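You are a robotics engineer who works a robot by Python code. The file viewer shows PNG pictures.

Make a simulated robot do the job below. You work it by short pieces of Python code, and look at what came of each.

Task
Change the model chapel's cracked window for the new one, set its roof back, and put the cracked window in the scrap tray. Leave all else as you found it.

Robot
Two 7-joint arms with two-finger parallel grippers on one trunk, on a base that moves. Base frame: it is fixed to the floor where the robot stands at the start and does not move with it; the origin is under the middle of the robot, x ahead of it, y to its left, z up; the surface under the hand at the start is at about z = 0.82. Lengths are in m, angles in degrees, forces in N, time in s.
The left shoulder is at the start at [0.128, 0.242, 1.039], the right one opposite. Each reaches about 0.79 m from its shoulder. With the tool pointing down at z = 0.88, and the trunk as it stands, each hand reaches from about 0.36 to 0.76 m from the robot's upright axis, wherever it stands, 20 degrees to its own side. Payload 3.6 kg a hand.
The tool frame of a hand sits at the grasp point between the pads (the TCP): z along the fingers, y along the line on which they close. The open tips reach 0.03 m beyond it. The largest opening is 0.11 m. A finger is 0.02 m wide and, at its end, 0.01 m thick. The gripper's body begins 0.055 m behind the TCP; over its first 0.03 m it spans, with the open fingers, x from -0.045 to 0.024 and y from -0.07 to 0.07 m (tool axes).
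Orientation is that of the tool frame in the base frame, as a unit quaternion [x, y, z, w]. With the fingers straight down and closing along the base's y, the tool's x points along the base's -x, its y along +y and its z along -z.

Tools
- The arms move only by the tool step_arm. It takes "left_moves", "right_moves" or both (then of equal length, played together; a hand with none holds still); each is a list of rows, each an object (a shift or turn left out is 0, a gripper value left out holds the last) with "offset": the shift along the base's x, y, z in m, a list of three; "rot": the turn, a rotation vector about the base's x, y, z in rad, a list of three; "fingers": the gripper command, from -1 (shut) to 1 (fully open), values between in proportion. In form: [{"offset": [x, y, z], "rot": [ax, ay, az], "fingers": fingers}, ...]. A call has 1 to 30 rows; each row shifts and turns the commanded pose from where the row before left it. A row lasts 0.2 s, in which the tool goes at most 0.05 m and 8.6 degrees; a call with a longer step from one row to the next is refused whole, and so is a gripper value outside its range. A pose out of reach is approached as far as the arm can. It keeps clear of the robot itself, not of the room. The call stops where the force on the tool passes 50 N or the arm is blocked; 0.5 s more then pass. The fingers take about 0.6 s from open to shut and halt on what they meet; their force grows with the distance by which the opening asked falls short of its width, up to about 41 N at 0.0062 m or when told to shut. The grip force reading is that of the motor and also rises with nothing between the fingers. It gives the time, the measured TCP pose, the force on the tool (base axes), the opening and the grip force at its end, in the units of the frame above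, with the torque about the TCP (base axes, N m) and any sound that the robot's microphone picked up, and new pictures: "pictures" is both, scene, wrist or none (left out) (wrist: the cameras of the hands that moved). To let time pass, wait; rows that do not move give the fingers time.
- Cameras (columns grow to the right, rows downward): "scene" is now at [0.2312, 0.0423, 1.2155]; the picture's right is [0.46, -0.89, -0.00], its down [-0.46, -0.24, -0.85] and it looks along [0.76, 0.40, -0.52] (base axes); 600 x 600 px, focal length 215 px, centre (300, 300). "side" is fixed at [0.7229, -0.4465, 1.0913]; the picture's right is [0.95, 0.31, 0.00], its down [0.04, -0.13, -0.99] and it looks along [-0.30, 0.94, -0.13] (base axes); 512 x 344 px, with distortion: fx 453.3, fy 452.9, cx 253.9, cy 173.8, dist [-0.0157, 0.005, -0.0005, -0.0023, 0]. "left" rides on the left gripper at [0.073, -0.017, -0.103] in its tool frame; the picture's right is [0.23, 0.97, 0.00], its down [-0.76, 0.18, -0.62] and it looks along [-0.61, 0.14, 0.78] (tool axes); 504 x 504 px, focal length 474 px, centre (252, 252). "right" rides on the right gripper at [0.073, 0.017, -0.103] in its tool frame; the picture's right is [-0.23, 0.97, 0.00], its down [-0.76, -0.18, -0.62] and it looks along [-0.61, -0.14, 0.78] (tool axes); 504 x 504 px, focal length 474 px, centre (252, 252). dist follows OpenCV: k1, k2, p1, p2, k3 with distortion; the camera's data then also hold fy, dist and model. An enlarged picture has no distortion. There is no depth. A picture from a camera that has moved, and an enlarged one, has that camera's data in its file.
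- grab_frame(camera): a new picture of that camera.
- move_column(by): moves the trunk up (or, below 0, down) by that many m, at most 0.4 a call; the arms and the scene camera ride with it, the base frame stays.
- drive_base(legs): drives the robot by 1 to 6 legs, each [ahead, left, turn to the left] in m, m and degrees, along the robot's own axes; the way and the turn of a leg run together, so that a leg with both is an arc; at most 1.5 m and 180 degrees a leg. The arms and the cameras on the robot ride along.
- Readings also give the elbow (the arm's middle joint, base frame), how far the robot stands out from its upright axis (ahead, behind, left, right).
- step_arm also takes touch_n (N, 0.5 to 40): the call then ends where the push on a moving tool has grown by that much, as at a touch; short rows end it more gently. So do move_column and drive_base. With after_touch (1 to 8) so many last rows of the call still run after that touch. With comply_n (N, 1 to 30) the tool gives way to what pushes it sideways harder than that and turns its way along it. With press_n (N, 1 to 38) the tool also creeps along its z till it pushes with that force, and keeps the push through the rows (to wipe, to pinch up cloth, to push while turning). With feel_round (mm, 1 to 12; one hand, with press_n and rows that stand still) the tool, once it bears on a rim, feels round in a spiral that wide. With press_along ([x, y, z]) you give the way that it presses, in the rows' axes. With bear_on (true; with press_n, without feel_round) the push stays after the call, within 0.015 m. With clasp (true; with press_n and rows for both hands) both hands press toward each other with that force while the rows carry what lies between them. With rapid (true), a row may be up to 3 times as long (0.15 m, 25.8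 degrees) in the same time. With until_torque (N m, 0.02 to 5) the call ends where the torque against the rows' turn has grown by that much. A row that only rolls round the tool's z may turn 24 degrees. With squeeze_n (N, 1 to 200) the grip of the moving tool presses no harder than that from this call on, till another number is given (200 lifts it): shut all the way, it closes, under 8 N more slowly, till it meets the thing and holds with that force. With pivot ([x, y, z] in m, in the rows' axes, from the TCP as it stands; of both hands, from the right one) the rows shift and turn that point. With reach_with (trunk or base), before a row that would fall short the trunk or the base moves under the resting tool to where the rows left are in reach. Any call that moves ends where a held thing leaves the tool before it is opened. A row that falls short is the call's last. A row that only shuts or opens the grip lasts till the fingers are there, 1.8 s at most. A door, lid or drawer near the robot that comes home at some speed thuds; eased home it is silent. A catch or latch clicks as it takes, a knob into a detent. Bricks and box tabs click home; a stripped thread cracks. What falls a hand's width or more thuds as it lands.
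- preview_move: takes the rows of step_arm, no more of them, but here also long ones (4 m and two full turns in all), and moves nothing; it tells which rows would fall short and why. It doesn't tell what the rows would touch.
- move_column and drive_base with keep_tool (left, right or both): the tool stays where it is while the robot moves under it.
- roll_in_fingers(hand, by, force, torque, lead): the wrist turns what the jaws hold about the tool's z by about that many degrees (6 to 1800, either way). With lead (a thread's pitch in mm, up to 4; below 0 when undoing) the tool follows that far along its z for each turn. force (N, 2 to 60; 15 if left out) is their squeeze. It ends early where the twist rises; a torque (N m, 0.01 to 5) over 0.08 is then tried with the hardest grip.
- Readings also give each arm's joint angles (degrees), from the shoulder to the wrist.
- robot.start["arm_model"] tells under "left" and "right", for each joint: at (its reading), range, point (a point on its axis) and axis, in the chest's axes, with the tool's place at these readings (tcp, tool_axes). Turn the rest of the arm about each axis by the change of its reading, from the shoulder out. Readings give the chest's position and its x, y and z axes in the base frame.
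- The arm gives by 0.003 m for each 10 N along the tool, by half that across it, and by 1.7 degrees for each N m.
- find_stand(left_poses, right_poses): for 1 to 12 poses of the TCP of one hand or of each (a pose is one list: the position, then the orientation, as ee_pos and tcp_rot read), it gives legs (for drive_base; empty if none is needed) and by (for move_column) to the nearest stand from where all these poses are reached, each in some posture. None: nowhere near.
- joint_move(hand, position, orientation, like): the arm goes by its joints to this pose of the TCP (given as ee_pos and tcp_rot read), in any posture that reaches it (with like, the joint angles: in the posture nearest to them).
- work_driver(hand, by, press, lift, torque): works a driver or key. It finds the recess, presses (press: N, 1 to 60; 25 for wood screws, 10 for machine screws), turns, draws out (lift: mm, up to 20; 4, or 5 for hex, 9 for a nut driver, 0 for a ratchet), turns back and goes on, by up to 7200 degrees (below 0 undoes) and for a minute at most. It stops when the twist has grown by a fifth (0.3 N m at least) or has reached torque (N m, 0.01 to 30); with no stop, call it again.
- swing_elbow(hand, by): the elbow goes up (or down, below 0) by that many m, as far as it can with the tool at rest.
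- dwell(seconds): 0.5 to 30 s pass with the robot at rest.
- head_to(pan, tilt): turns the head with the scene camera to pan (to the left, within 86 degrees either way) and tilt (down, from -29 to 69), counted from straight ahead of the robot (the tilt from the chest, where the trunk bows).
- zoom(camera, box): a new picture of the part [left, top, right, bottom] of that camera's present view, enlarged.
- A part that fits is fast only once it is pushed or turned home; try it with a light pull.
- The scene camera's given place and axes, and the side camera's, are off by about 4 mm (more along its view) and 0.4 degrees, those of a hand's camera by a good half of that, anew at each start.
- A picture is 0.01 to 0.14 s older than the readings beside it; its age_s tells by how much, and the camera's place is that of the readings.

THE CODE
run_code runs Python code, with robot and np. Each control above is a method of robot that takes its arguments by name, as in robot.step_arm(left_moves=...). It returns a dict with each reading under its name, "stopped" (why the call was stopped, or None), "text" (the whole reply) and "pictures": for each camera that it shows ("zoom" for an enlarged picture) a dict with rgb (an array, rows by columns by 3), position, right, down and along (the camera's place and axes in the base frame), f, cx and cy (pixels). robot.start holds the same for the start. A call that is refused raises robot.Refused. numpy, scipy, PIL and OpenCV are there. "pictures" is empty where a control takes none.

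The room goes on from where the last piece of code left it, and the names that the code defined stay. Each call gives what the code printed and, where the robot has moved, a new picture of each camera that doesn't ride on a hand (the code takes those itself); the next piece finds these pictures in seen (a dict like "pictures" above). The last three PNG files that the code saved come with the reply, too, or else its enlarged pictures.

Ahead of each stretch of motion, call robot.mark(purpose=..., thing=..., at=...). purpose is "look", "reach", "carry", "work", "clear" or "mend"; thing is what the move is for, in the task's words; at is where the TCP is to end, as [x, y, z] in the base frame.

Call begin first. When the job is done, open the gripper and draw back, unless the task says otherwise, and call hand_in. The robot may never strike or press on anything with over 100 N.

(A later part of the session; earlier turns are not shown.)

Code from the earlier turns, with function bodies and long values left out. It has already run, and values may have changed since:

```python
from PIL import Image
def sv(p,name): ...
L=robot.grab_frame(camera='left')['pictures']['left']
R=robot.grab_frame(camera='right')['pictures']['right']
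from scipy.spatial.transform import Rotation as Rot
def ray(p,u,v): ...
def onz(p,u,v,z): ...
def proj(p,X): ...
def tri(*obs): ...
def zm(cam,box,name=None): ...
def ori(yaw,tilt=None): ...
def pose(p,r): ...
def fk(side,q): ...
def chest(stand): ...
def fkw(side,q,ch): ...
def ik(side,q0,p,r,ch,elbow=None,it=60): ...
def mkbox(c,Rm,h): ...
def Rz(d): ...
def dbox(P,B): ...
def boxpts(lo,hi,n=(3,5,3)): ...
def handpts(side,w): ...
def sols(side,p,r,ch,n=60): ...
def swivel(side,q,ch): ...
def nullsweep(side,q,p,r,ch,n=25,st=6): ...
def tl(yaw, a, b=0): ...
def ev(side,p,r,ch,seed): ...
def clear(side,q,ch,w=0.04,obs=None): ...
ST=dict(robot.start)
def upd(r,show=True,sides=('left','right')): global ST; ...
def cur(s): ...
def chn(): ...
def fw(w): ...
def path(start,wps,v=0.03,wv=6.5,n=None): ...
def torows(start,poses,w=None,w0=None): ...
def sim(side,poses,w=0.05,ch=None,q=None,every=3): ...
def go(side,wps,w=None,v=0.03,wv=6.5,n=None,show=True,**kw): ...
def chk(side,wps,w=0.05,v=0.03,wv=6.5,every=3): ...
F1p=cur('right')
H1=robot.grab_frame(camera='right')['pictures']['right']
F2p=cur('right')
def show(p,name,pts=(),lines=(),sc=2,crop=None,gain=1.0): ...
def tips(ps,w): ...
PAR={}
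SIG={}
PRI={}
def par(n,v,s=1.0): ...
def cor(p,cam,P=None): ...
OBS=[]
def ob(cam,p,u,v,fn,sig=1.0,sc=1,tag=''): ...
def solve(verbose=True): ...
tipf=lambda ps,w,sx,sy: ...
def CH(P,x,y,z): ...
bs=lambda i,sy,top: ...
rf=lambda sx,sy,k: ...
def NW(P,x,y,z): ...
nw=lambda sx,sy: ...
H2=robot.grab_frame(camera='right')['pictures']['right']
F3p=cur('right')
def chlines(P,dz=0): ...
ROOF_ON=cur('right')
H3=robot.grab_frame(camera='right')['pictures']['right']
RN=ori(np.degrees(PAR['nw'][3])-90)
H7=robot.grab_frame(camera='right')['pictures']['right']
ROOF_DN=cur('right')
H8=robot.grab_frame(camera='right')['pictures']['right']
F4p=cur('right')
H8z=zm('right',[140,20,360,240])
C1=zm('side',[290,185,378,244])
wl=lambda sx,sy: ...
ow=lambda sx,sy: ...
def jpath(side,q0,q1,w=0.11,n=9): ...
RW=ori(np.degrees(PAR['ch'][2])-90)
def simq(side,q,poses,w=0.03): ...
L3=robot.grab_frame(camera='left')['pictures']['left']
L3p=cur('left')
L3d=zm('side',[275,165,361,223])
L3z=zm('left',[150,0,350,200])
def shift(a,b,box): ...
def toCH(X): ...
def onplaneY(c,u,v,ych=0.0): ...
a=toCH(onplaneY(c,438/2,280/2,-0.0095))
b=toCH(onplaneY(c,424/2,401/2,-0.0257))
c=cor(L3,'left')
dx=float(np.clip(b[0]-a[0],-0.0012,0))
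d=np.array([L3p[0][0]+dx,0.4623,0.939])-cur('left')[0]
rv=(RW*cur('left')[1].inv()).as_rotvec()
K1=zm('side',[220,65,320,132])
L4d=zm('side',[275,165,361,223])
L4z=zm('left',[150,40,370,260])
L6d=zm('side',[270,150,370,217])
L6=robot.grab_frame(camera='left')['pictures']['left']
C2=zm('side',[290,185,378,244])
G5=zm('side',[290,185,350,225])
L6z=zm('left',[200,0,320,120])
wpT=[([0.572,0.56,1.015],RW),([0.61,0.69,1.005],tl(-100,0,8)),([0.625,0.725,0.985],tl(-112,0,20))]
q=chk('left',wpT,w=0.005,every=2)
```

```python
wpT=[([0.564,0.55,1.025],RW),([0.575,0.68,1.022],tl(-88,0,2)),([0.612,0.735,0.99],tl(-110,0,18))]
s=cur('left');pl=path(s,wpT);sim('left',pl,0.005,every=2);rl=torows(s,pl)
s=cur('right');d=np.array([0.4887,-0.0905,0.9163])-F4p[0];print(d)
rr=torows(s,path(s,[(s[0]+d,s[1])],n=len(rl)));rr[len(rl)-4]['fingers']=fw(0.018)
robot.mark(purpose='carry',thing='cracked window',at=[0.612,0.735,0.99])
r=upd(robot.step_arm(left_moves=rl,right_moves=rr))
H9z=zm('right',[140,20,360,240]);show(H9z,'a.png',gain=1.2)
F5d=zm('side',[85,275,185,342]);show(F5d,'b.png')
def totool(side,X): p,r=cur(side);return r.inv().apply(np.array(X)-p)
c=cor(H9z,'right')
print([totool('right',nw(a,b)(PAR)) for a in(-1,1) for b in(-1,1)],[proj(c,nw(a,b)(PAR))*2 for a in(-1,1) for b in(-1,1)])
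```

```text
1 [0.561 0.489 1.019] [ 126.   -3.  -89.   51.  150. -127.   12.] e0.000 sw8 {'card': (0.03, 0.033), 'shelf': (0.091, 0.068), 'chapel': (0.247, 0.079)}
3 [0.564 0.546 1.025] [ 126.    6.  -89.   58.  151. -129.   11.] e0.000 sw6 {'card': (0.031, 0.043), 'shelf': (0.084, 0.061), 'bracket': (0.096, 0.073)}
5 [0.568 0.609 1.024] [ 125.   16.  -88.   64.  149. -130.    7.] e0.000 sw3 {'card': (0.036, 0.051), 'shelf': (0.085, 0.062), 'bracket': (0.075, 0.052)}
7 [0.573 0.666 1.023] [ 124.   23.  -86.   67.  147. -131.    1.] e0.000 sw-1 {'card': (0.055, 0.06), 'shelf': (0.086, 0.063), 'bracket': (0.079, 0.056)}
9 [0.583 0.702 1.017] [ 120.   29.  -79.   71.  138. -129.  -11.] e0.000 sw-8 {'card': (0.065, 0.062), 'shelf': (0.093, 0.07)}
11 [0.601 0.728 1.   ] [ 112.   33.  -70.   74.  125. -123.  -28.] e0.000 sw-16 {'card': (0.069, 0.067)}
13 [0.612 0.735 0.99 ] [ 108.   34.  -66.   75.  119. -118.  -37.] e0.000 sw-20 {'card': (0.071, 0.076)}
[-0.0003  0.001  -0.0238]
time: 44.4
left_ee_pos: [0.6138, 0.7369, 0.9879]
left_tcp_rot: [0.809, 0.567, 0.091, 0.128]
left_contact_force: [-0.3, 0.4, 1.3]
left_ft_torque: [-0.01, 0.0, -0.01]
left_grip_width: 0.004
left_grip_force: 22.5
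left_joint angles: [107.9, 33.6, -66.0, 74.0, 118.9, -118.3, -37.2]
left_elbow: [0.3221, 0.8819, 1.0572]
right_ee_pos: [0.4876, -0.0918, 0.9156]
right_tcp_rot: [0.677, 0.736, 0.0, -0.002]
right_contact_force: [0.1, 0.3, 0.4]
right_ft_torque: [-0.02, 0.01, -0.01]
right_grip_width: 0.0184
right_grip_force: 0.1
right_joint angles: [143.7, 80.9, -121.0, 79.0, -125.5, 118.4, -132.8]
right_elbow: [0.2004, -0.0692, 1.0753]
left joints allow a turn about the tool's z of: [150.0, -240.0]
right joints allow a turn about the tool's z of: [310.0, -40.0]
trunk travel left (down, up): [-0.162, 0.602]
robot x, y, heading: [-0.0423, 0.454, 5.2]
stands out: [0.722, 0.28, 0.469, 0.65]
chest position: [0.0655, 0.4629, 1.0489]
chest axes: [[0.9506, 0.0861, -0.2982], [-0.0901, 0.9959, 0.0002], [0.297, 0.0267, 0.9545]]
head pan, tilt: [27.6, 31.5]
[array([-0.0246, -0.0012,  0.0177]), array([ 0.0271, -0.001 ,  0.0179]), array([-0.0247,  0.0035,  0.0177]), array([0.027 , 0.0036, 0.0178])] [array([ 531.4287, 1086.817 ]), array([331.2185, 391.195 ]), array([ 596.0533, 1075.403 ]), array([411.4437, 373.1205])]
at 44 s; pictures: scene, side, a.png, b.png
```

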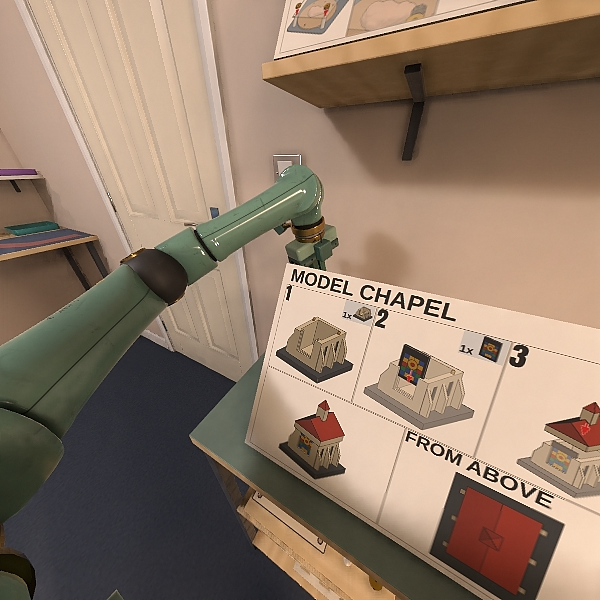

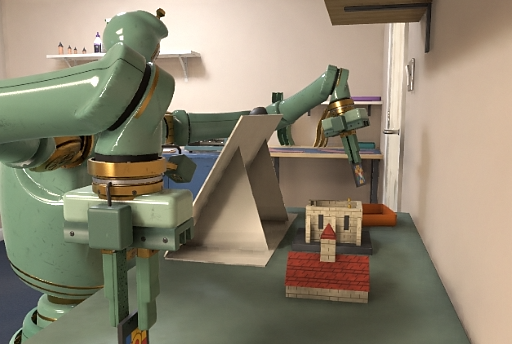

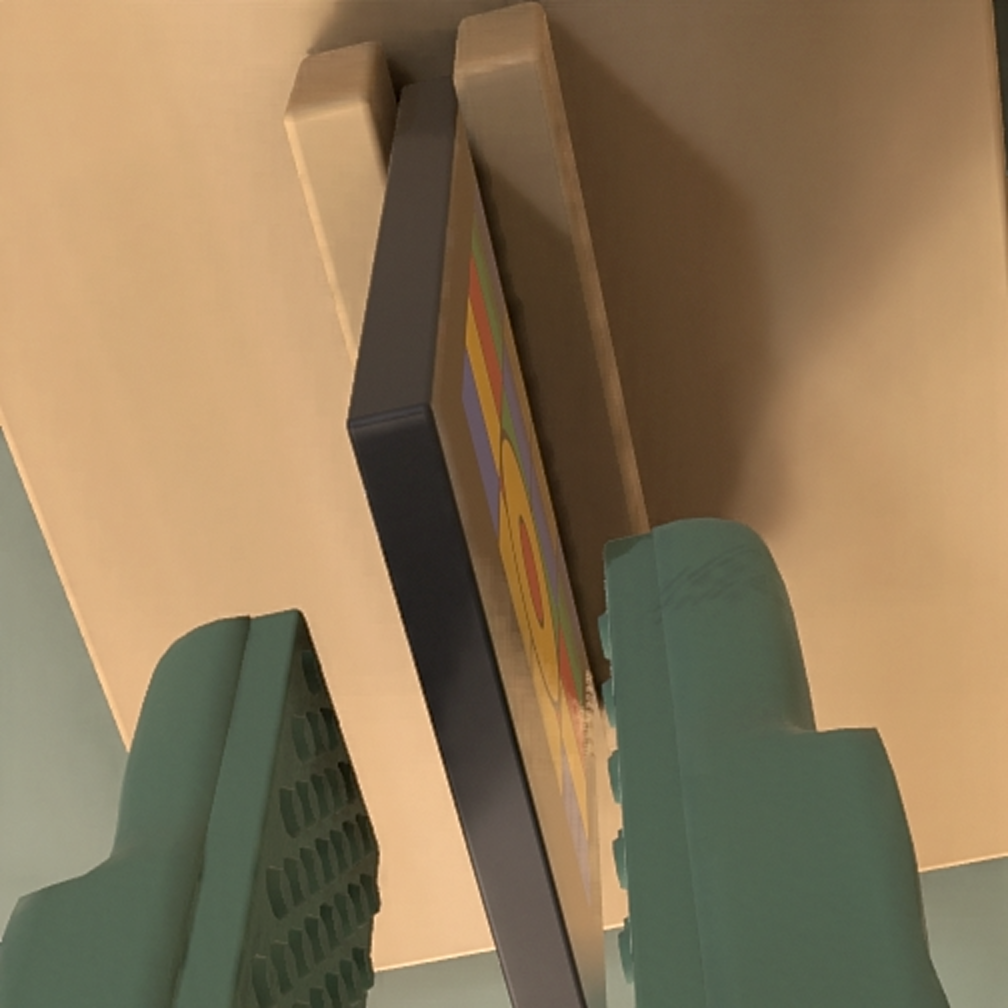

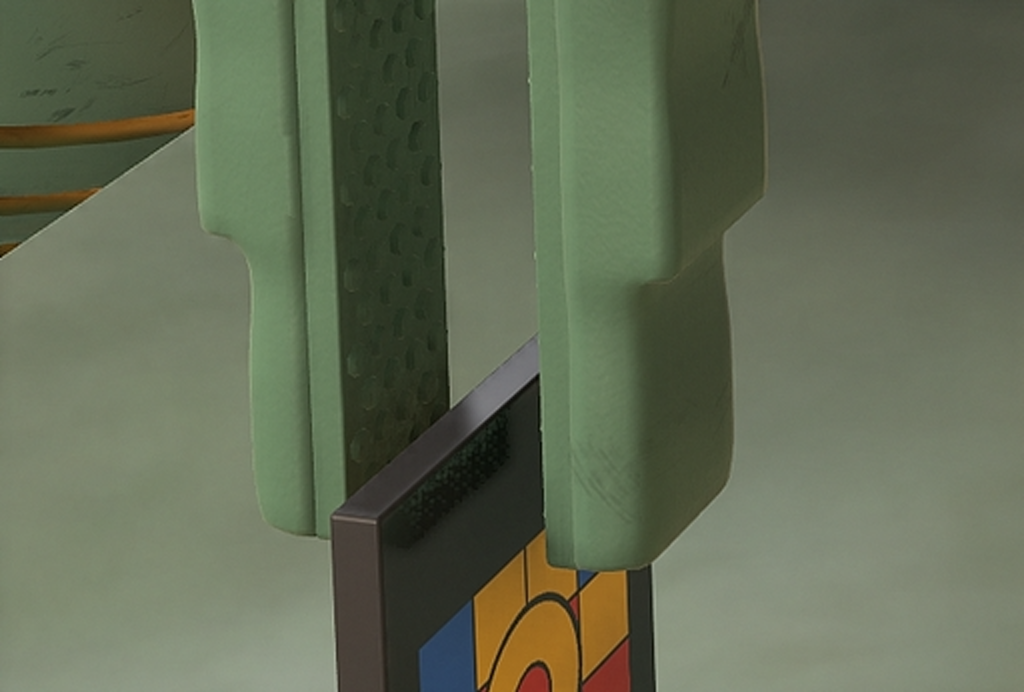

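```python
import copy
OBS_old=list(OBS)
# per-pose nuisance errors for hand poses
HP={}
def hpose(name,ps): HP[name]=ps;par('e_'+name,np.zeros(6),np.r_[[0.0009]*3,[0.003]*3])
def hp(name,P=None):
    P=P or PAR;p,r=HP[name];e=P['e_'+name];return p+e[:3],Rot.from_rotvec(e[3:])*r
def asread(name,fn):
    def g(P):
        p,r=hp(name,P);p0,r0=HP[name];return p0+r0.apply(r.inv().apply(fn(P)-p))
    return g
tipw=lambda name,w,sx,sy:(lambda P:tipf(hp(name,P),w,sx,sy)(P))
F5p=cur('right');w5=ST['right_grip_width']
for n,ps in dict(F1=F1p,F2=F2p,F3=F3p,F4=F4p,F5=F5p,L3=L3p).items(): hpose(n,ps)
def which(p):
    return min(HP,key=lambda n:abs(np.linalg.norm(np.array(p['position'])-HP[n][0]-HP[n][1].apply([0.073,-0.017 if n[0]=='L' else 0.017,-0.103]))))
OBS.clear()
for cam,p,uv,fn,sg,t in OBS_old:
    cl=dict(zip(fn.__code__.co_freevars,[c.cell_contents for c in fn.__closure__])) if fn.__closure__ else {}
    istip='ps' in cl
    if cam in('left','right') and not istip: fn=asread(which(p),fn)
    if cam=='side' and istip:
        n=[k for k in HP if HP[k] is cl['ps']][0];fn=tipw(n,cl['w'],cl['sx'],cl['sy'])
    OBS.append((cam,p,uv,fn,sg,t))
for (a,b),uv in {(1,-1):(301,609),(1,1):(605,540),(-1,-1):(379,852)}.items(): ob('right',H9z,*uv,tipf(F5p,w5,a,b),2,2)
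for (a,b),uv in {(-1,1):(348,423),(1,1):(431,405)}.items(): ob('right',H9z,*uv,asread('F5',nw(a,b)),2,2)
ob('side',F5d,548,567,tipw('F5',w5,-1,1),2,2)
solve()
p,r=hp('F5');print(r.inv().apply(PAR['nw'][:3]-p))
```

```text
side_t [ 0.0011  0.0004 -0.007 ] +- [0.0012 0.0014 0.0022]
side_r [-0.0012  0.0019 -0.0004] +- [0.0016 0.0017 0.0017]
scene_t [0.0009 0.0052 0.0076] +- [0.0019 0.0024 0.0013]
scene_r [-0.0063  0.004  -0.0001] +- [0.0044 0.0031 0.0029]
right_t [ 0.0018 -0.0005  0.0038] +- [0.0005 0.0008 0.0011]
right_r [-0.0012  0.0018  0.0001] +- [0.0035 0.0032 0.0028]
left_t [ 0.0015  0.0002 -0.0038] +- [0.0006 0.0008 0.0014]
left_r [ 0.0002  0.0001 -0.0014] +- [0.0035 0.0034 0.0035]
tip [0.0098 0.001  0.0295] +- [0.0002 0.0001 0.0009]
ch [0.6063 0.4673 0.1128] +- [0.0007 0.0008 0.0028]
zt [0.8213] +- [0.0013]
base [-0.0793  0.0747  0.0651  0.0119] +- [0.0005 0.0005 0.0009 0.0006]
roof [0.0611 0.0453 0.904  0.9222 0.96  ] +- [0.0002 0.0006 0.0012 0.0012 0.0012]
stp [ 0.011   0.986   1.0087 -0.    ] +- [0.0003 0.0012 0.0012 0.0003]
c1 [0.5119 0.2845 0.8232] +- [0.0008 0.0011 0.0013]
c2 [0.434  0.6985 1.0861] +- [0.0022 0.0028 0.0019]
nw [ 0.4884 -0.0913  0.898   0.0789] +- [0.0006 0.0009 0.0011 0.0047]
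wd [0.0023 0.0259] +- [0.0001 0.0002]
wall [0.055  0.0398 0.9041] +- [0.0002 0.0004 0.0012]
ow [-0.047   0.0001  0.918 ] +- [0.0002 0.0003 0.0012]
e_F1 [ 0.0002  0.0001 -0.0004 -0.0001  0.     -0.0002] +- [0.0007 0.0008 0.0007 0.003  0.0029 0.003 ]
e_F2 [ 0.0002 -0.0001 -0.0004 -0.0002  0.0003  0.0001] +- [0.0006 0.0008 0.0006 0.0028 0.0026 0.003 ]
e_F3 [ 0.0005  0.0008  0.001  -0.0007 -0.0005 -0.0003] +- [0.0007 0.0008 0.0007 0.0028 0.0027 0.0026]
e_F4 [-0.     -0.0009  0.0006 -0.0002  0.     -0.    ] +- [0.0006 0.0009 0.0006 0.003  0.003  0.0029]
e_F5 [-0.0005  0.0009  0.0001  0.0004 -0.0001  0.0009] +- [0.0006 0.0009 0.0006 0.003  0.003  0.0032]
e_L3 [-0.0005 -0.0004 -0.0003 -0.0004  0.0008  0.0004] +- [0.0007 0.0008 0.0007 0.003  0.003  0.0028]
res right  [113.5 312.5] [4.5 4.9]
res right  [341.5 262. ] [4.7 6.5]
res right  [155.5 430. ] [4.3 8.5]
res right  [150.5 304.5] [-7.2 -1.9]
res right  [302.5 270. ] [-7.2 -0.3]
res right  [189.5 426. ] [-6.2 -0.7]
[-0.0006  0.0013  0.0177]
at 44 s; pictures: none, as the robot has not moved
```

```python
HE={}
for s,pic in (('left',L),('right',R)):
    p0=np.array(robot.start[s+'_ee_pos']);r0=Rot.from_quat(robot.start[s+'_tcp_rot'])
    HE[s]=(r0.inv().apply(np.array(pic['position'])-p0),r0.inv()*Rot.from_matrix(np.c_[pic['right'],pic['down'],pic['along']]));print(HE[s][0],HE[s][1].as_matrix().T)
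def ppose(pic,s='right'):
    r=Rot.from_matrix(np.c_[pic['right'],pic['down'],pic['along']])*HE[s][1].inv();return np.array(pic['position'])-r.apply(HE[s][0]),r
for n,pic,ps in [('H1',H1,F2p),('H2',H2,F3p),('H3',H3,ROOF_ON),('H7',H7,ROOF_DN),('H8',H8,F4p),('H8z',H8z,F4p),('H9z',H9z,F5p)]:
    a=ppose(pic);print(n,a[0],a[0]-ps[0],(a[1]*ps[1].inv()).as_rotvec())
r=robot.zoom(camera='right',box=[140,20,360,240]);print(r['text']);print(ppose(r['pictures']['zoom'])[0],shift(H9z,r['pictures']['zoom'],(130,10,300,250)),shift(H9z,r['pictures']['zoom'],(320,250,470,400)))
print([(k,H8z[k],H9z[k]) for k in('f','cx','cy')])
```

```text
[ 0.0724 -0.0169 -0.1016] [[ 0.2278  0.9737  0.0007]
 [-0.7616  0.1786 -0.623 ]
 [-0.6067  0.1414  0.7822]]
[ 0.0737  0.0165 -0.104 ] [[-0.2262  0.9741  0.0009]
 [-0.7626 -0.1765 -0.6223]
 [-0.606  -0.1414  0.7828]]
H1 [0.5916 0.3286 1.0252] [ 0.0001 -0.0018 -0.0014] [-0.0032  0.      0.0007]
H2 [0.6058 0.4642 1.0021] [-0.0007 -0.0016  0.0008] [-0.0026 -0.001  -0.0005]
H3 [0.6045 0.4651 0.9944] [-0.0004 -0.0011 -0.0003] [-0.0017  0.0003 -0.001 ]
H7 [0.6303 0.2195 0.9104] [-0.     -0.0007 -0.0009] [-0.0018 -0.001  -0.0004]
H8 [ 0.4887 -0.0917  0.9393] [-0.0003 -0.0002 -0.0008] [-0.003  -0.001  -0.0007]
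H8z [ 0.4887 -0.0917  0.9393] [-0.0003 -0.0002 -0.0008] [-0.003  -0.001  -0.0007]
H9z [ 0.4888 -0.0929  0.9156] [ 0.0012 -0.0011  0.    ] [-0.0014 -0.0009 -0.0013]
2.29 times; it has an f, cx and cy of its own
[ 0.4888 -0.0929  0.9156] (1.0, array([-0.001, -0.006], dtype=float32)) (1.0, array([-0.0041, -0.005 ], dtype=float32))
[('f', 1086.3, 1086.3), ('cx', 256.6, 256.6), ('cy', 531.5, 531.5)]
at 44 s; pictures: 152_zoom.png
```

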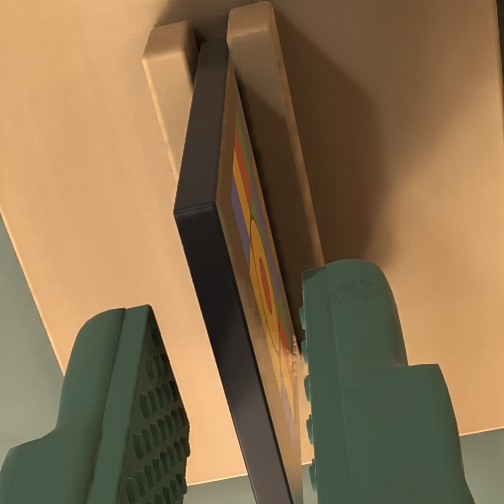

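```python
HE={'left':(np.array([0.073,-0.017,-0.103]),Rot.from_matrix(np.array([[0.227,0.974,0],[-0.762,0.1776,-0.6225],[-0.6063,0.1413,0.7826]]).T)),
    'right':(np.array([0.073,0.017,-0.103]),Rot.from_matrix(np.array([[-0.227,0.974,0],[-0.762,-0.1776,-0.6225],[-0.6063,-0.1413,0.7826]]).T))}
def camat(pic,s,ps=None):
    ps=ps or (np.zeros(3),Rot.identity());q=dict(pic);q['position']=ps[0]+ps[1].apply(HE[s][0]);q['right'],q['down'],q['along']=(ps[1]*HE[s][1]).as_matrix().T;return q
OBS[:]=[((cam,camat(p,cam,HP[which(p)]),uv,fn,sg,t) if cam in('left','right') else (cam,p,uv,fn,sg,t)) for cam,p,uv,fn,sg,t in OBS]
for n,pic,s in [('F2',H1,'right'),('F3',H2,'right'),('F4',H8,'right'),('F5',H9z,'right'),('L3',L3,'left')]:
    a=ppose(pic,s);PRI['e_'+n]=0.5*np.r_[a[0]-HP[n][0],(a[1]*HP[n][1].inv()).as_rotvec()];SIG['e_'+n]=np.r_[[0.0006]*3,[0.0015]*3]
solve()
p,r=hp('F5');print(r.inv().apply(PAR['nw'][:3]-p),r.inv().apply(nw(0,1)(PAR)-p),r.inv().apply(nw(0,-1)(PAR)-p))
```

```text
side_t [ 0.0009  0.0001 -0.0067] +- [0.0011 0.0013 0.0017]
side_r [-0.0017  0.0019 -0.0006] +- [0.0015 0.0016 0.0016]
scene_t [0.0012 0.0051 0.0075] +- [0.0019 0.0024 0.001 ]
scene_r [-0.007   0.0036 -0.0004] +- [0.0043 0.0031 0.0029]
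right_t [ 0.0017 -0.      0.0038] +- [0.0004 0.0008 0.001 ]
right_r [-0.0023  0.0004  0.0003] +- [0.0038 0.0028 0.0026]
left_t [ 0.0015  0.0003 -0.0022] +- [0.0006 0.0008 0.0013]
left_r [ 0.0002  0.0001 -0.0017] +- [0.0034 0.0033 0.0035]
tip [0.0098 0.001  0.0296] +- [0.0001 0.0001 0.0009]
ch [0.6062 0.4671 0.1126] +- [0.0006 0.0005 0.0026]
zt [0.821] +- [0.0012]
base [-0.0793  0.0746  0.065   0.0119] +- [0.0004 0.0005 0.0009 0.0006]
roof [0.061  0.0451 0.9038 0.9219 0.9597] +- [0.0002 0.0006 0.0011 0.0011 0.0011]
stp [ 0.011   0.9857  1.0083 -0.0001] +- [0.0003 0.0011 0.0011 0.0003]
c1 [0.5117 0.2846 0.8229] +- [0.0007 0.001  0.0012]
c2 [0.4338 0.6982 1.0859] +- [0.0021 0.0028 0.0019]
nw [ 0.4883 -0.0915  0.8981  0.0796] +- [0.0004 0.0007 0.001  0.0045]
wd [0.0023 0.0258] +- [0.0001 0.0001]
wall [0.0549 0.0398 0.9039] +- [0.0002 0.0004 0.001 ]
ow [-0.047   0.0001  0.9177] +- [0.0002 0.0003 0.001 ]
e_F1 [ 0.      0.0001 -0.0003 -0.0001  0.     -0.0002] +- [0.0006 0.0008 0.0006 0.003  0.0029 0.003 ]
e_F2 [ 0.     -0.0006 -0.0005 -0.0014  0.0003  0.0008] +- [0.0005 0.0005 0.0004 0.0015 0.0014 0.0015]
e_F3 [-0.0003 -0.0003  0.0012 -0.0012  0.      0.0001] +- [0.0005 0.0005 0.0005 0.0015 0.0014 0.0014]
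e_F4 [-0.0005 -0.0003  0.0004 -0.0013 -0.      0.0001] +- [0.0004 0.0007 0.0005 0.0015 0.0015 0.0015]
e_F5 [ 0.0003  0.0005  0.0004 -0.0004 -0.     -0.0002] +- [0.0004 0.0007 0.0005 0.0015 0.0015 0.0015]
e_L3 [-0.0006 -0.0007 -0.0006 -0.0011  0.0001  0.0003] +- [0.0006 0.0005 0.0005 0.0015 0.0015 0.0015]
res left  [286. 213.] [ 0.2 -2.1]
[-0.0003  0.0005  0.0179] [0.0255 0.0006 0.018 ] [-0.0262  0.0004  0.0178]
at 44 s; pictures: none, as the robot has not moved
```

```python
robot.mark(purpose='reach',thing='new window',at=[0.488,-0.0915,0.916])
r=upd(robot.step_arm(right_moves=[{'fingers':-1}],squeeze_n=30),False);print(ST['right_grip_width'],ST['right_grip_force'],ST['right_contact_force'])
SL=CH(PAR,PAR['ow'][0],0.0001,0);RW=ori(np.degrees(PAR['ch'][2])-90);print(SL)
p0=cur('right')[0]
wpN=[(p0+[0,0,0.028],RN),([0.50,-0.055,0.98],RN),([0.556,0.12,1.015],RW),([0.568,0.30,1.022],RW),([0.562,0.43,1.016],RW),([SL[0],SL[1],1.004],RW)]
q=chk('right',wpN,w=0.005,every=2)
for x in sorted(nullsweep('right',q,[SL[0],SL[1],0.9357],RW,chn())[1:],key=lambda x:swivel('right',x,chn()))[4:-3]: print(round(swivel('right',x,chn())),x.round(0),clear('right',x,chn(),0.03)[0]['card'],clear('right',x,chn(),0.03)[1])
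```

```text
0.0041 32.2 [-0.8, -1.6, 1.5]
[0.5595 0.4619 0.    ]
23 rows
1 [ 0.488 -0.092  0.945] [ 147.   80. -121.   78. -129.  124. -136.] e0.000 sw-3 {}
3 [ 0.502 -0.05   0.982] [ 149.   75. -119.   80. -128.  129. -133.] e0.000 sw-3 {}
5 [0.521 0.001 0.998] [ 147.   69. -117.   81. -125.  129. -126.] e0.000 sw-0 {}
7 [0.542 0.057 1.009] [ 143.   62. -113.   82. -121.  127. -118.] e0.000 sw3 {}
9 [0.555 0.115 1.015] [ 140.   56. -109.   82. -118.  126. -110.] e0.000 sw5 {'shelf': (0.1, 0.077)}
11 [0.561 0.172 1.018] [ 137.   50. -105.   83. -116.  125. -103.] e0.000 sw6 {'card': (0.156, 0.071), 'shelf': (0.094, 0.071)}
13 [0.566 0.231 1.021] [ 135.   43. -102.   83. -114.  124.  -95.] e0.000 sw7 {'card': (0.123, 0.047), 'shelf': (0.09, 0.067)}
15 [0.568 0.289 1.022] [ 133.   35.  -99.   80. -113.  123.  -89.] e0.000 sw9 {'card': (0.097, 0.019), 'shelf': (0.088, 0.065)}
17 [0.567 0.348 1.021] [ 131.   27.  -97.   77. -113.  122.  -84.] e0.000 sw10 {'card': (0.076, 0.024), 'shelf': (0.088, 0.065)}
19 [0.563 0.406 1.018] [ 130.   19.  -95.   72. -112.  122.  -79.] e0.000 sw11 {'card': (0.059, 0.027), 'shelf': (0.091, 0.068), 'chapel': (0.259, 0.078)}
21 [0.56  0.453 1.008] [ 128.   11.  -94.   67. -113.  121.  -76.] e0.000 sw11 {'card': (0.038, 0.029), 'shelf': (0.101, 0.078), 'chapel': (0.243, 0.068)}
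22 [0.56  0.462 1.004] [ 127.   10.  -94.   66. -113.  120.  -76.] e0.000 sw11 {'card': (0.034, 0.03), 'chapel': (0.238, 0.064)}
every row is in reach
-15 [ 106.   11.  -72.   72. -147.  135.  -81.] (-0.039, 0.042) [0.4191 0.2213 1.047 ]
-13 [ 108.   11.  -75.   72. -143.  133.  -79.] (-0.039, 0.042) [0.4189 0.2194 1.0536]
-10 [ 109.   11.  -77.   72. -139.  130.  -77.] (-0.038, 0.042) [0.4186 0.2176 1.0605]
-7 [ 111.   12.  -80.   72. -135.  127.  -76.] (-0.037, 0.042) [0.4181 0.2161 1.0677]
-4 [ 113.   12.  -82.   72. -131.  124.  -74.] (-0.036, 0.042) [0.4174 0.2149 1.0751]
-1 [ 114.   12.  -85.   72. -127.  121.  -72.] (-0.032, 0.042) [0.4165 0.2139 1.0827]
1 [ 116.   12.  -88.   72. -123.  119.  -71.] (-0.028, 0.042) [0.4153 0.2134 1.0906]
5 [ 118.   12.  -91.   72. -119.  116.  -70.] (-0.022, 0.042) [0.414  0.213  1.0987]
11 [ 122.   12.  -97.   72. -111.  110.  -67.] (-0.01, 0.042) [0.4104 0.2138 1.116 ]
14 [ 123.   12. -100.   72. -107.  107.  -67.] (-0.004, 0.042) [0.4083 0.215  1.1243]
18 [ 125.   11. -103.   72. -103.  105.  -66.] (0.002, 0.042) [0.406  0.2166 1.1326]
21 [ 127.   11. -106.   72.  -99.  102.  -66.] (0.009, 0.042) [0.4034 0.2186 1.141 ]
24 [ 129.   10. -109.   72.  -96.  100.  -65.] (0.015, 0.042) [0.4006 0.2211 1.1493]
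28 [ 131.   10. -113.   72.  -92.   97.  -65.] (0.021, 0.042) [0.3976 0.2241 1.1574]
31 [ 133.    9. -116.   72.  -88.   95.  -65.] (0.025, 0.042) [0.3943 0.2275 1.1654]
35 [ 134.    8. -119.   72.  -84.   92.  -65.] (0.028, 0.042) [0.3908 0.2315 1.1732]
38 [ 136.    7. -122.   72.  -80.   90.  -66.] (0.032, 0.042) [0.387  0.236  1.1807]
42 [ 138.    6. -125.   72.  -75.   88.  -66.] (0.034, 0.042) [0.3831 0.2409 1.188 ]
46 [ 140.    5. -128.   72.  -71.   86.  -67.] (0.036, 0.042) [0.379  0.2463 1.1948]
49 [ 141.    3. -131.   72.  -67.   84.  -68.] (0.038, 0.042) [0.3748 0.2522 1.2013]
53 [ 143.    2. -135.   72.  -63.   82.  -69.] (0.04, 0.042) [0.3704 0.2585 1.2074]
57 [ 144.    0. -138.   72.  -59.   80.  -70.] (0.041, 0.042) [0.3659 0.2651 1.2129]
at 45 s; pictures: scene, side
```

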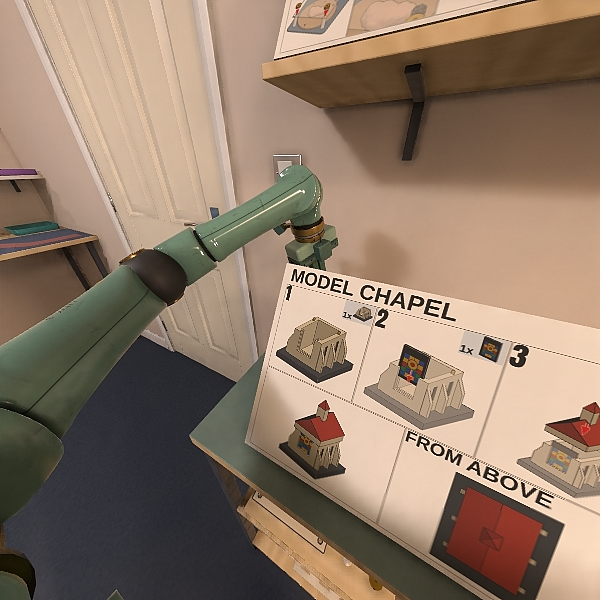

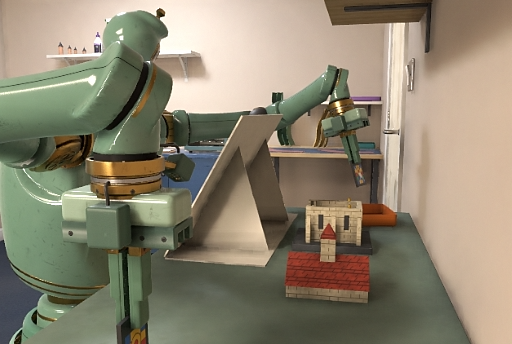

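```python
s=cur('right');p1=s[0]+[0,0,0.02]
wpN=[(p1+[0.002,0.006,0.025],RN),([0.512,-0.03,0.995],RN),([0.568,0.12,1.016],RW),([0.585,0.29,1.022],RW),([0.566,0.42,1.016],RW),([SL[0],SL[1],1.001],RW)]
ps=[(s[0]+[0,0,0.004],s[1]),(s[0]+[0,0,0.011],s[1]),(p1,s[1])]+path((p1,s[1]),wpN)
print(len(ps));sim('right',ps,0.005,every=4)
robot.mark(purpose='carry',thing='new window',at=[float(SL[0]),float(SL[1]),1.001])
r=upd(robot.step_arm(right_moves=torows(s,ps)),sides=('right',))
r=upd(robot.swing_elbow(hand='right',by=0.055),sides=('right',))
q=np.array(ST['right_joint angles']);print(swivel('right',q,chn()),clear('right',q,chn(),0.005)[0]['card'])
N1d=zm('side',[280,160,366,218]);show(N1d,'a.png',gain=1.2)
N1=zm('right',[160,0,340,180]);show(N1,'b.png',gain=1.4);N1p=cur('right')
N1f=robot.grab_frame(camera='right')['pictures']['right'];show(N1f,'c.png',gain=1.4)
```

```text
26
3 [ 0.488 -0.09   0.946] [ 147.   80. -121.   78. -129.  124. -136.] e0.000 sw-3 {}
7 [ 0.519 -0.012  0.999] [ 148.   70. -117.   80. -126.  129. -128.] e0.000 sw-1 {}
11 [0.562 0.095 1.014] [ 140.   56. -110.   79. -119.  126. -115.] e0.000 sw5 {'shelf': (0.099, 0.076)}
15 [0.58  0.208 1.02 ] [ 135.   43. -104.   78. -115.  124. -101.] e0.000 sw8 {'card': (0.14, 0.074), 'shelf': (0.089, 0.066)}
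19 [0.583 0.323 1.022] [ 131.   29.  -98.   74. -113.  123.  -89.] e0.000 sw10 {'card': (0.086, 0.037), 'shelf': (0.087, 0.064)}
23 [0.564 0.435 1.012] [ 128.   14.  -94.   69. -113.  122.  -78.] e0.000 sw11 {'card': (0.044, 0.031), 'shelf': (0.097, 0.074), 'chapel': (0.248, 0.072)}
25 [0.56  0.462 1.001] [ 127.   10.  -94.   67. -113.  120.  -75.] e0.000 sw10 {'card': (0.03, 0.029), 'chapel': (0.235, 0.061)}
time: 50.7
right_ee_pos: [0.5584, 0.463, 1.0032]
right_tcp_rot: [0.669, 0.743, -0.001, 0.003]
right_contact_force: [-0.7, 0.2, -0.7]
right_ft_torque: [0.0, -0.03, -0.01]
right_grip_width: 0.0041
right_grip_force: 24.6
right_joint angles: [127.2, 10.1, -93.8, 66.6, -113.6, 120.9, -75.3]
right_elbow: [0.4011, 0.2235, 1.1486]
right joints allow a turn about the tool's z of: [270.0, -100.0]
trunk travel left (down, up): [-0.162, 0.602]
robot x, y, heading: [-0.0423, 0.454, 5.2]
stands out: [0.722, 0.28, 0.469, 0.335]
chest position: [0.0657, 0.4633, 1.0488]
chest axes: [[0.9506, 0.0859, -0.2984], [-0.0901, 0.9959, -0.0002], [0.2972, 0.0271, 0.9544]]
head pan, tilt: [27.6, 31.5]
time: 51.9
right_ee_pos: [0.5601, 0.462, 1.0024]
right_tcp_rot: [0.669, 0.743, -0.001, 0.003]
right_contact_force: [-0.2, 0.0, 0.1]
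right_ft_torque: [0.0, 0.02, -0.02]
right_grip_width: 0.0041
right_grip_force: 24.9
right_joint angles: [138.5, 7.5, -113.6, 66.6, -88.0, 105.3, -72.5]
right_elbow: [0.3755, 0.2355, 1.1938]
trunk travel left (down, up): [-0.162, 0.602]
robot x, y, heading: [-0.0423, 0.4539, 5.2]
stands out: [0.722, 0.28, 0.468, 0.332]
chest position: [0.066, 0.4646, 1.0476]
chest axes: [[0.9501, 0.0859, -0.3001], [-0.09, 0.9959, 0.0], [0.2988, 0.027, 0.9539]]
head pan, tilt: [27.6, 31.5]
32.0421722722094 (0.072, 0.029)
at 52 s; pictures: scene, side, a.png, b.png, c.png
```

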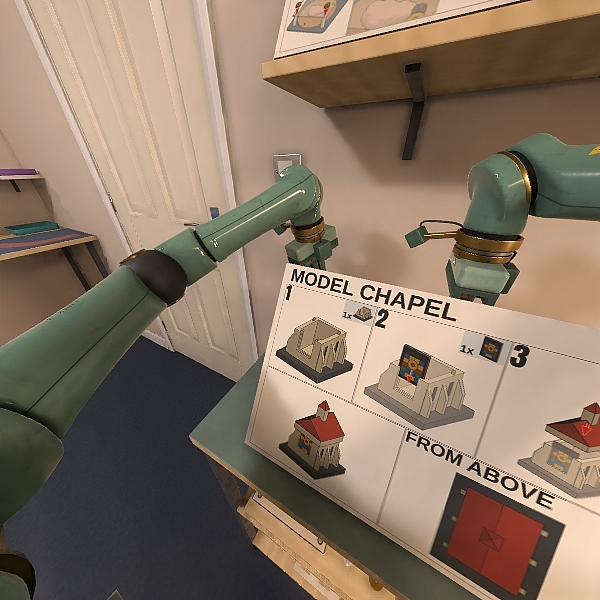

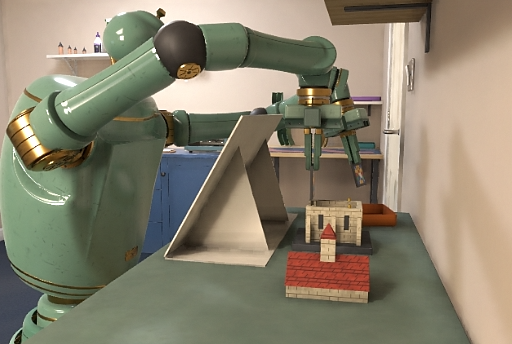

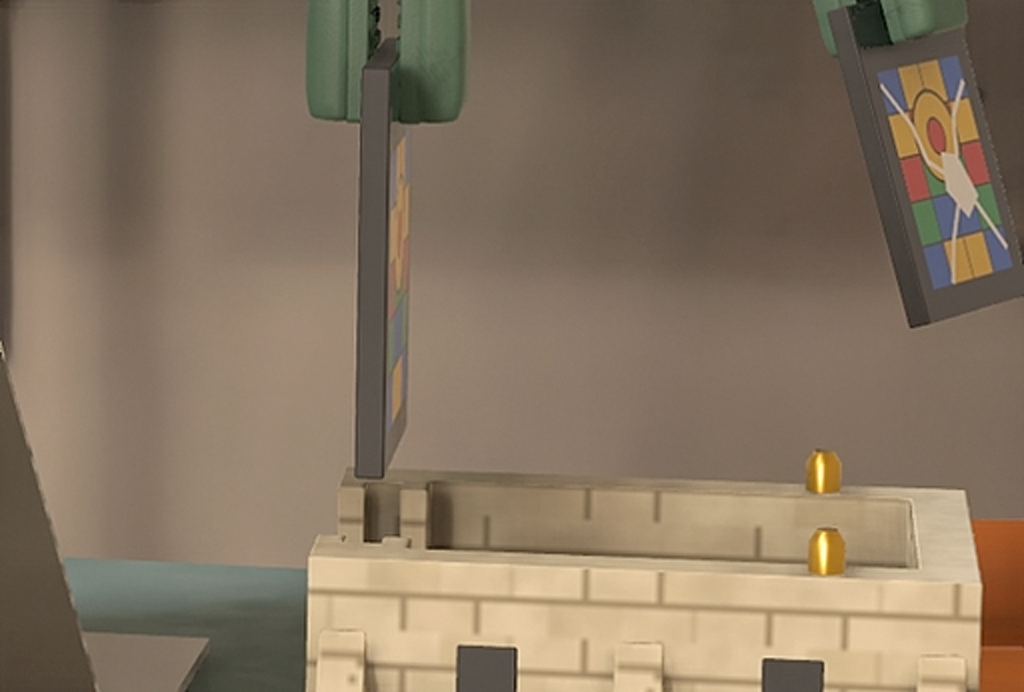

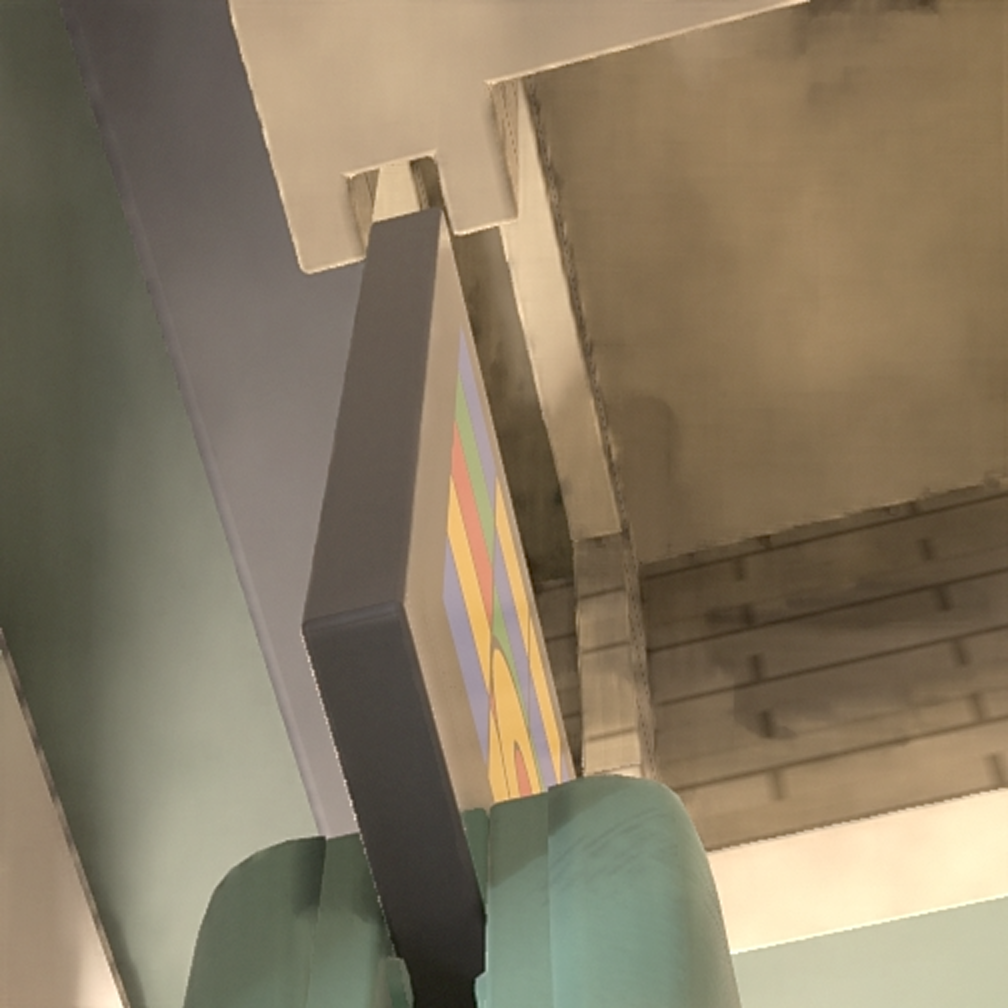

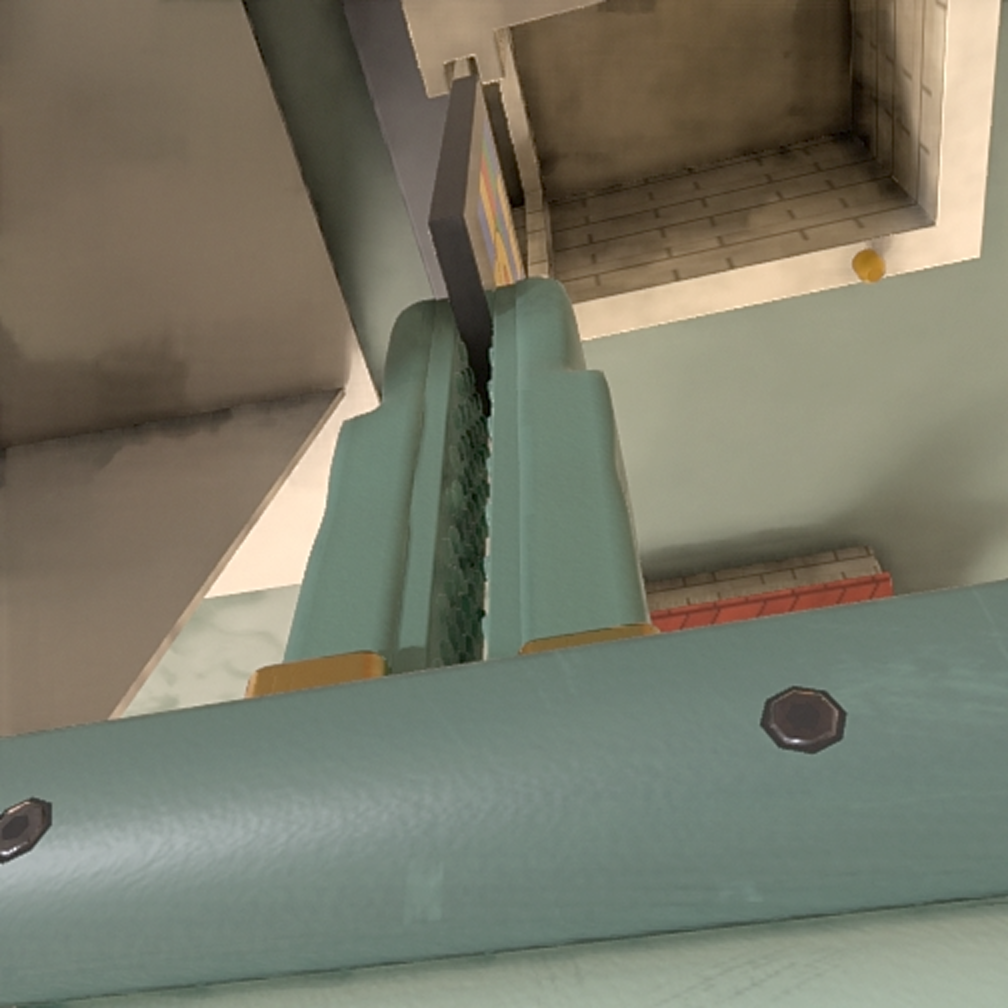

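```python
show(N1d,'a.png',sc=10,crop=(145,195,245,290),gain=1.2)
N1z=zm('right',[205,0,289,84]);show(N1z,'b.png',gain=1.2)
```

```text
at 52 s; pictures: a.png, b.png
```

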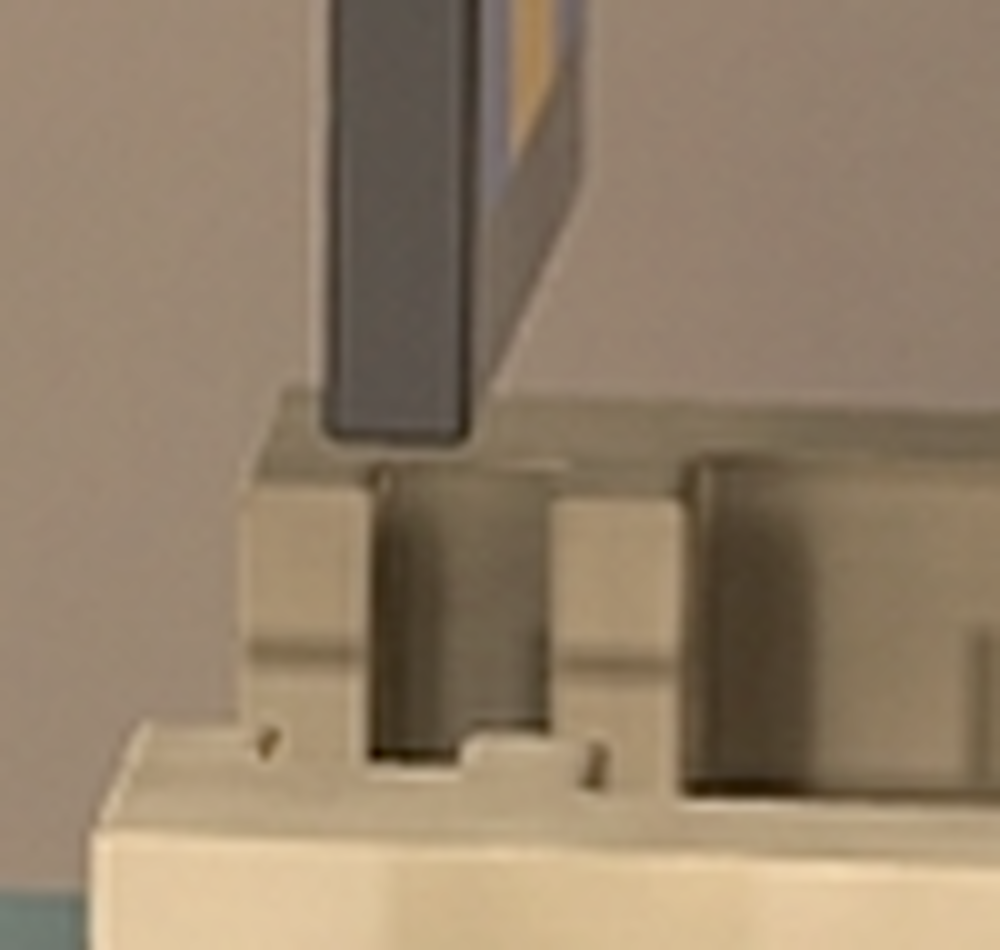

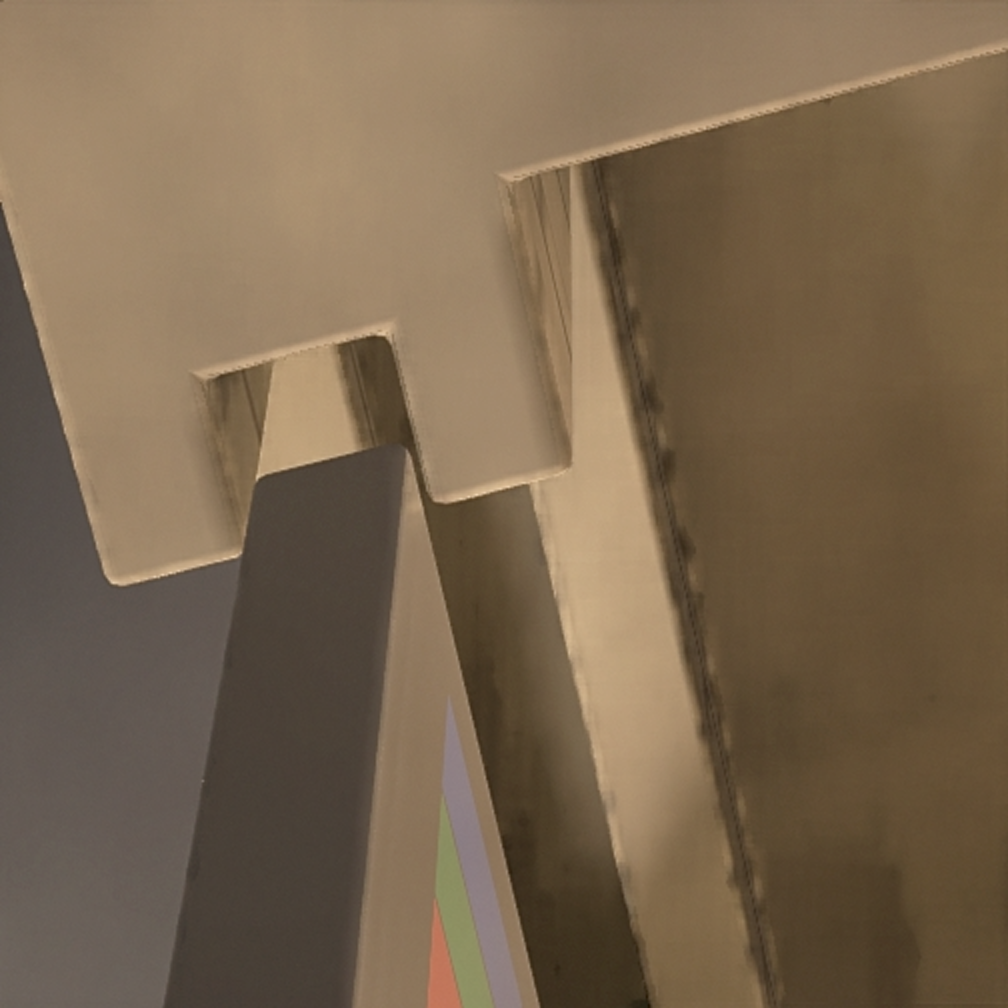

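```python
c=cor(N1d,'side');cp=lambda u,v:(145+u/10,195+v/10)
sp=lambda uv,y:toCH(onplaneY(c,*uv,y))
gn=0.5*(sp(cp(281,728),-0.021)+sp(cp(466,733),-0.021));gf=0.5*(sp(cp(372,489),0.021)+sp(cp(552,495),0.021));ge=0.5*(sp(cp(270,765),-0.0266)+sp(cp(457,772),-0.0266))
print('groove near',gn,ge,'far',gf,'width',sp(cp(552,495),0.021)-sp(cp(372,489),0.021))
a=sp(cp(324,442),-0.026);b=sp(cp(470,446),-0.026);f=sp(cp(586,172),0.026);print('win near',a,b,0.5*(a+b),'far+x',f)
print('top near',sp((363/2,68/2),-0.026),sp((391/2,68/2),-0.026))
hgt=0.5*(a+b)[2]-ge[2];print('h',hgt)
pa=ppose(N1z);pm=(0.5*(pa[0]+N1p[0]),Rot.concatenate([pa[1],N1p[1]]).mean());print(pa[0],N1p[0],(pm[1]*RW.inv()).as_rotvec())
h=cor(camat(N1z,'right',pm),'right');h1=cor(camat(N1,'right',pm),'right');hf=cor(camat(N1f,'right',pm),'right');zw=PAR['wall'][2]
hz=lambda cam,u,v,z:toCH(onz(cam,u/2,v/2,z))
print('groove end',hz(h,208,379,zw),hz(h,392,334,zw),'lips',hz(h,246,556,zw),hz(h,433,505,zw))
print('win bottom',hz(h,257,479,zw+hgt),hz(h,409,441,zw+hgt),'edge',hz(h,539,1005,zw+hgt),hz(h1,575,779,zw+hgt))
print('win top',hz(h1,302,622,zw+hgt+0.07),hz(h1,405,600,zw+hgt+0.07))
print('inner wall +y',hz(h1,490,84,zw),hz(h1,808,2,zw),'outer -y',hz(hf,585,342,zw),hz(hf,980,256,zw),'front',hz(h1,229,5,zw),hz(h1,301,268,zw))
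```

```text
groove near [-0.047  -0.021   0.9037] [-0.047  -0.0266  0.9035] far [-0.047   0.021   0.9038] width [ 0.0064 -0.      0.    ]
win near [-0.0485 -0.026   0.9147] [-0.0436 -0.026   0.9147] [-0.0461 -0.026   0.9147] far+x [-0.0431  0.026   0.9146]
top near [-0.0484 -0.026   0.9848] [-0.0437 -0.026   0.9849]
h 0.011141259511217694
[0.5593 0.4605 1.0047] [0.5601 0.462  1.0024] [-0.0052 -0.0031 -0.0078]
groove end [-0.0506  0.0245  0.9039] [-0.0444  0.0244  0.9039] lips [-0.0508  0.0189  0.9039] [-0.0444  0.019   0.9039]
win bottom [-0.0486  0.0239  0.915 ] [-0.0437  0.0238  0.915 ] edge [-0.044   0.0059  0.915 ] [-0.0443 -0.0184  0.915 ]
win top [-0.0489  0.0251  0.985 ] [-0.044  0.025  0.985]
inner wall +y [-0.0395  0.028   0.9039] [-0.0174  0.0278  0.9039] outer -y [-0.0351 -0.0429  0.9039] [ 0.0547 -0.0425  0.9039] front [-0.0555  0.0369  0.9039] [-0.0556  0.0194  0.9039]
at 52 s; pictures: none, as the robot has not moved
```

```python
RC=Rz(np.degrees(PAR['ch'][2]))
def nudge(side,dch,rv=(0,0,0),piv=0.088,n=3,**kw):
    rv=RC@np.array(rv,float);d=RC@np.array(dch,float)-np.cross(rv,[0,0,-piv])
    return upd(robot.step_arm(**{side+'_moves':[{'offset':[float(x) for x in d/n],'rot':[float(x) for x in rv/n]}]*n},**kw),sides=(side,))
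robot.mark(purpose='work',thing='new window',at=[0.5592,0.462,0.936])
r=nudge('right',[-0.00115,0,-0.0088],[0.004,0,0.009],touch_n=4)
N2d=zm('side',[280,160,366,218]);show(N2d,'a.png',sc=10,crop=(145,195,245,290),gain=1.2)
N2z=zm('right',[205,0,289,84]);show(N2z,'b.png',gain=1.2);N2p=cur('right')
N2=zm('right',[140,20,360,240]);Image.fromarray(np.hstack([H9z['rgb'],N2['rgb']])).save('c.png')
```

```text
time: 52.9
right_ee_pos: [0.5575, 0.4614, 0.9931]
right_tcp_rot: [0.665, 0.747, -0.001, -0.002]
right_contact_force: [-1.1, 0.4, -0.2]
right_ft_torque: [-0.02, 0.0, 0.01]
right_grip_width: 0.0041
right_grip_force: 24.7
right_joint angles: [137.4, 8.2, -113.3, 67.9, -88.1, 103.9, -71.7]
right_elbow: [0.382, 0.2278, 1.1882]
right joints allow a turn about the tool's z of: [240.0, -100.0]
trunk travel left (down, up): [-0.162, 0.602]
robot x, y, heading: [-0.0423, 0.454, 5.2]
stands out: [0.722, 0.28, 0.469, 0.336]
chest position: [0.0658, 0.4648, 1.0477]
chest axes: [[0.9501, 0.0859, -0.2998], [-0.0901, 0.9959, -0.0002], [0.2986, 0.0272, 0.954]]
head pan, tilt: [27.6, 31.5]
at 53 s; pictures: scene, side, a.png, b.png, c.png
```

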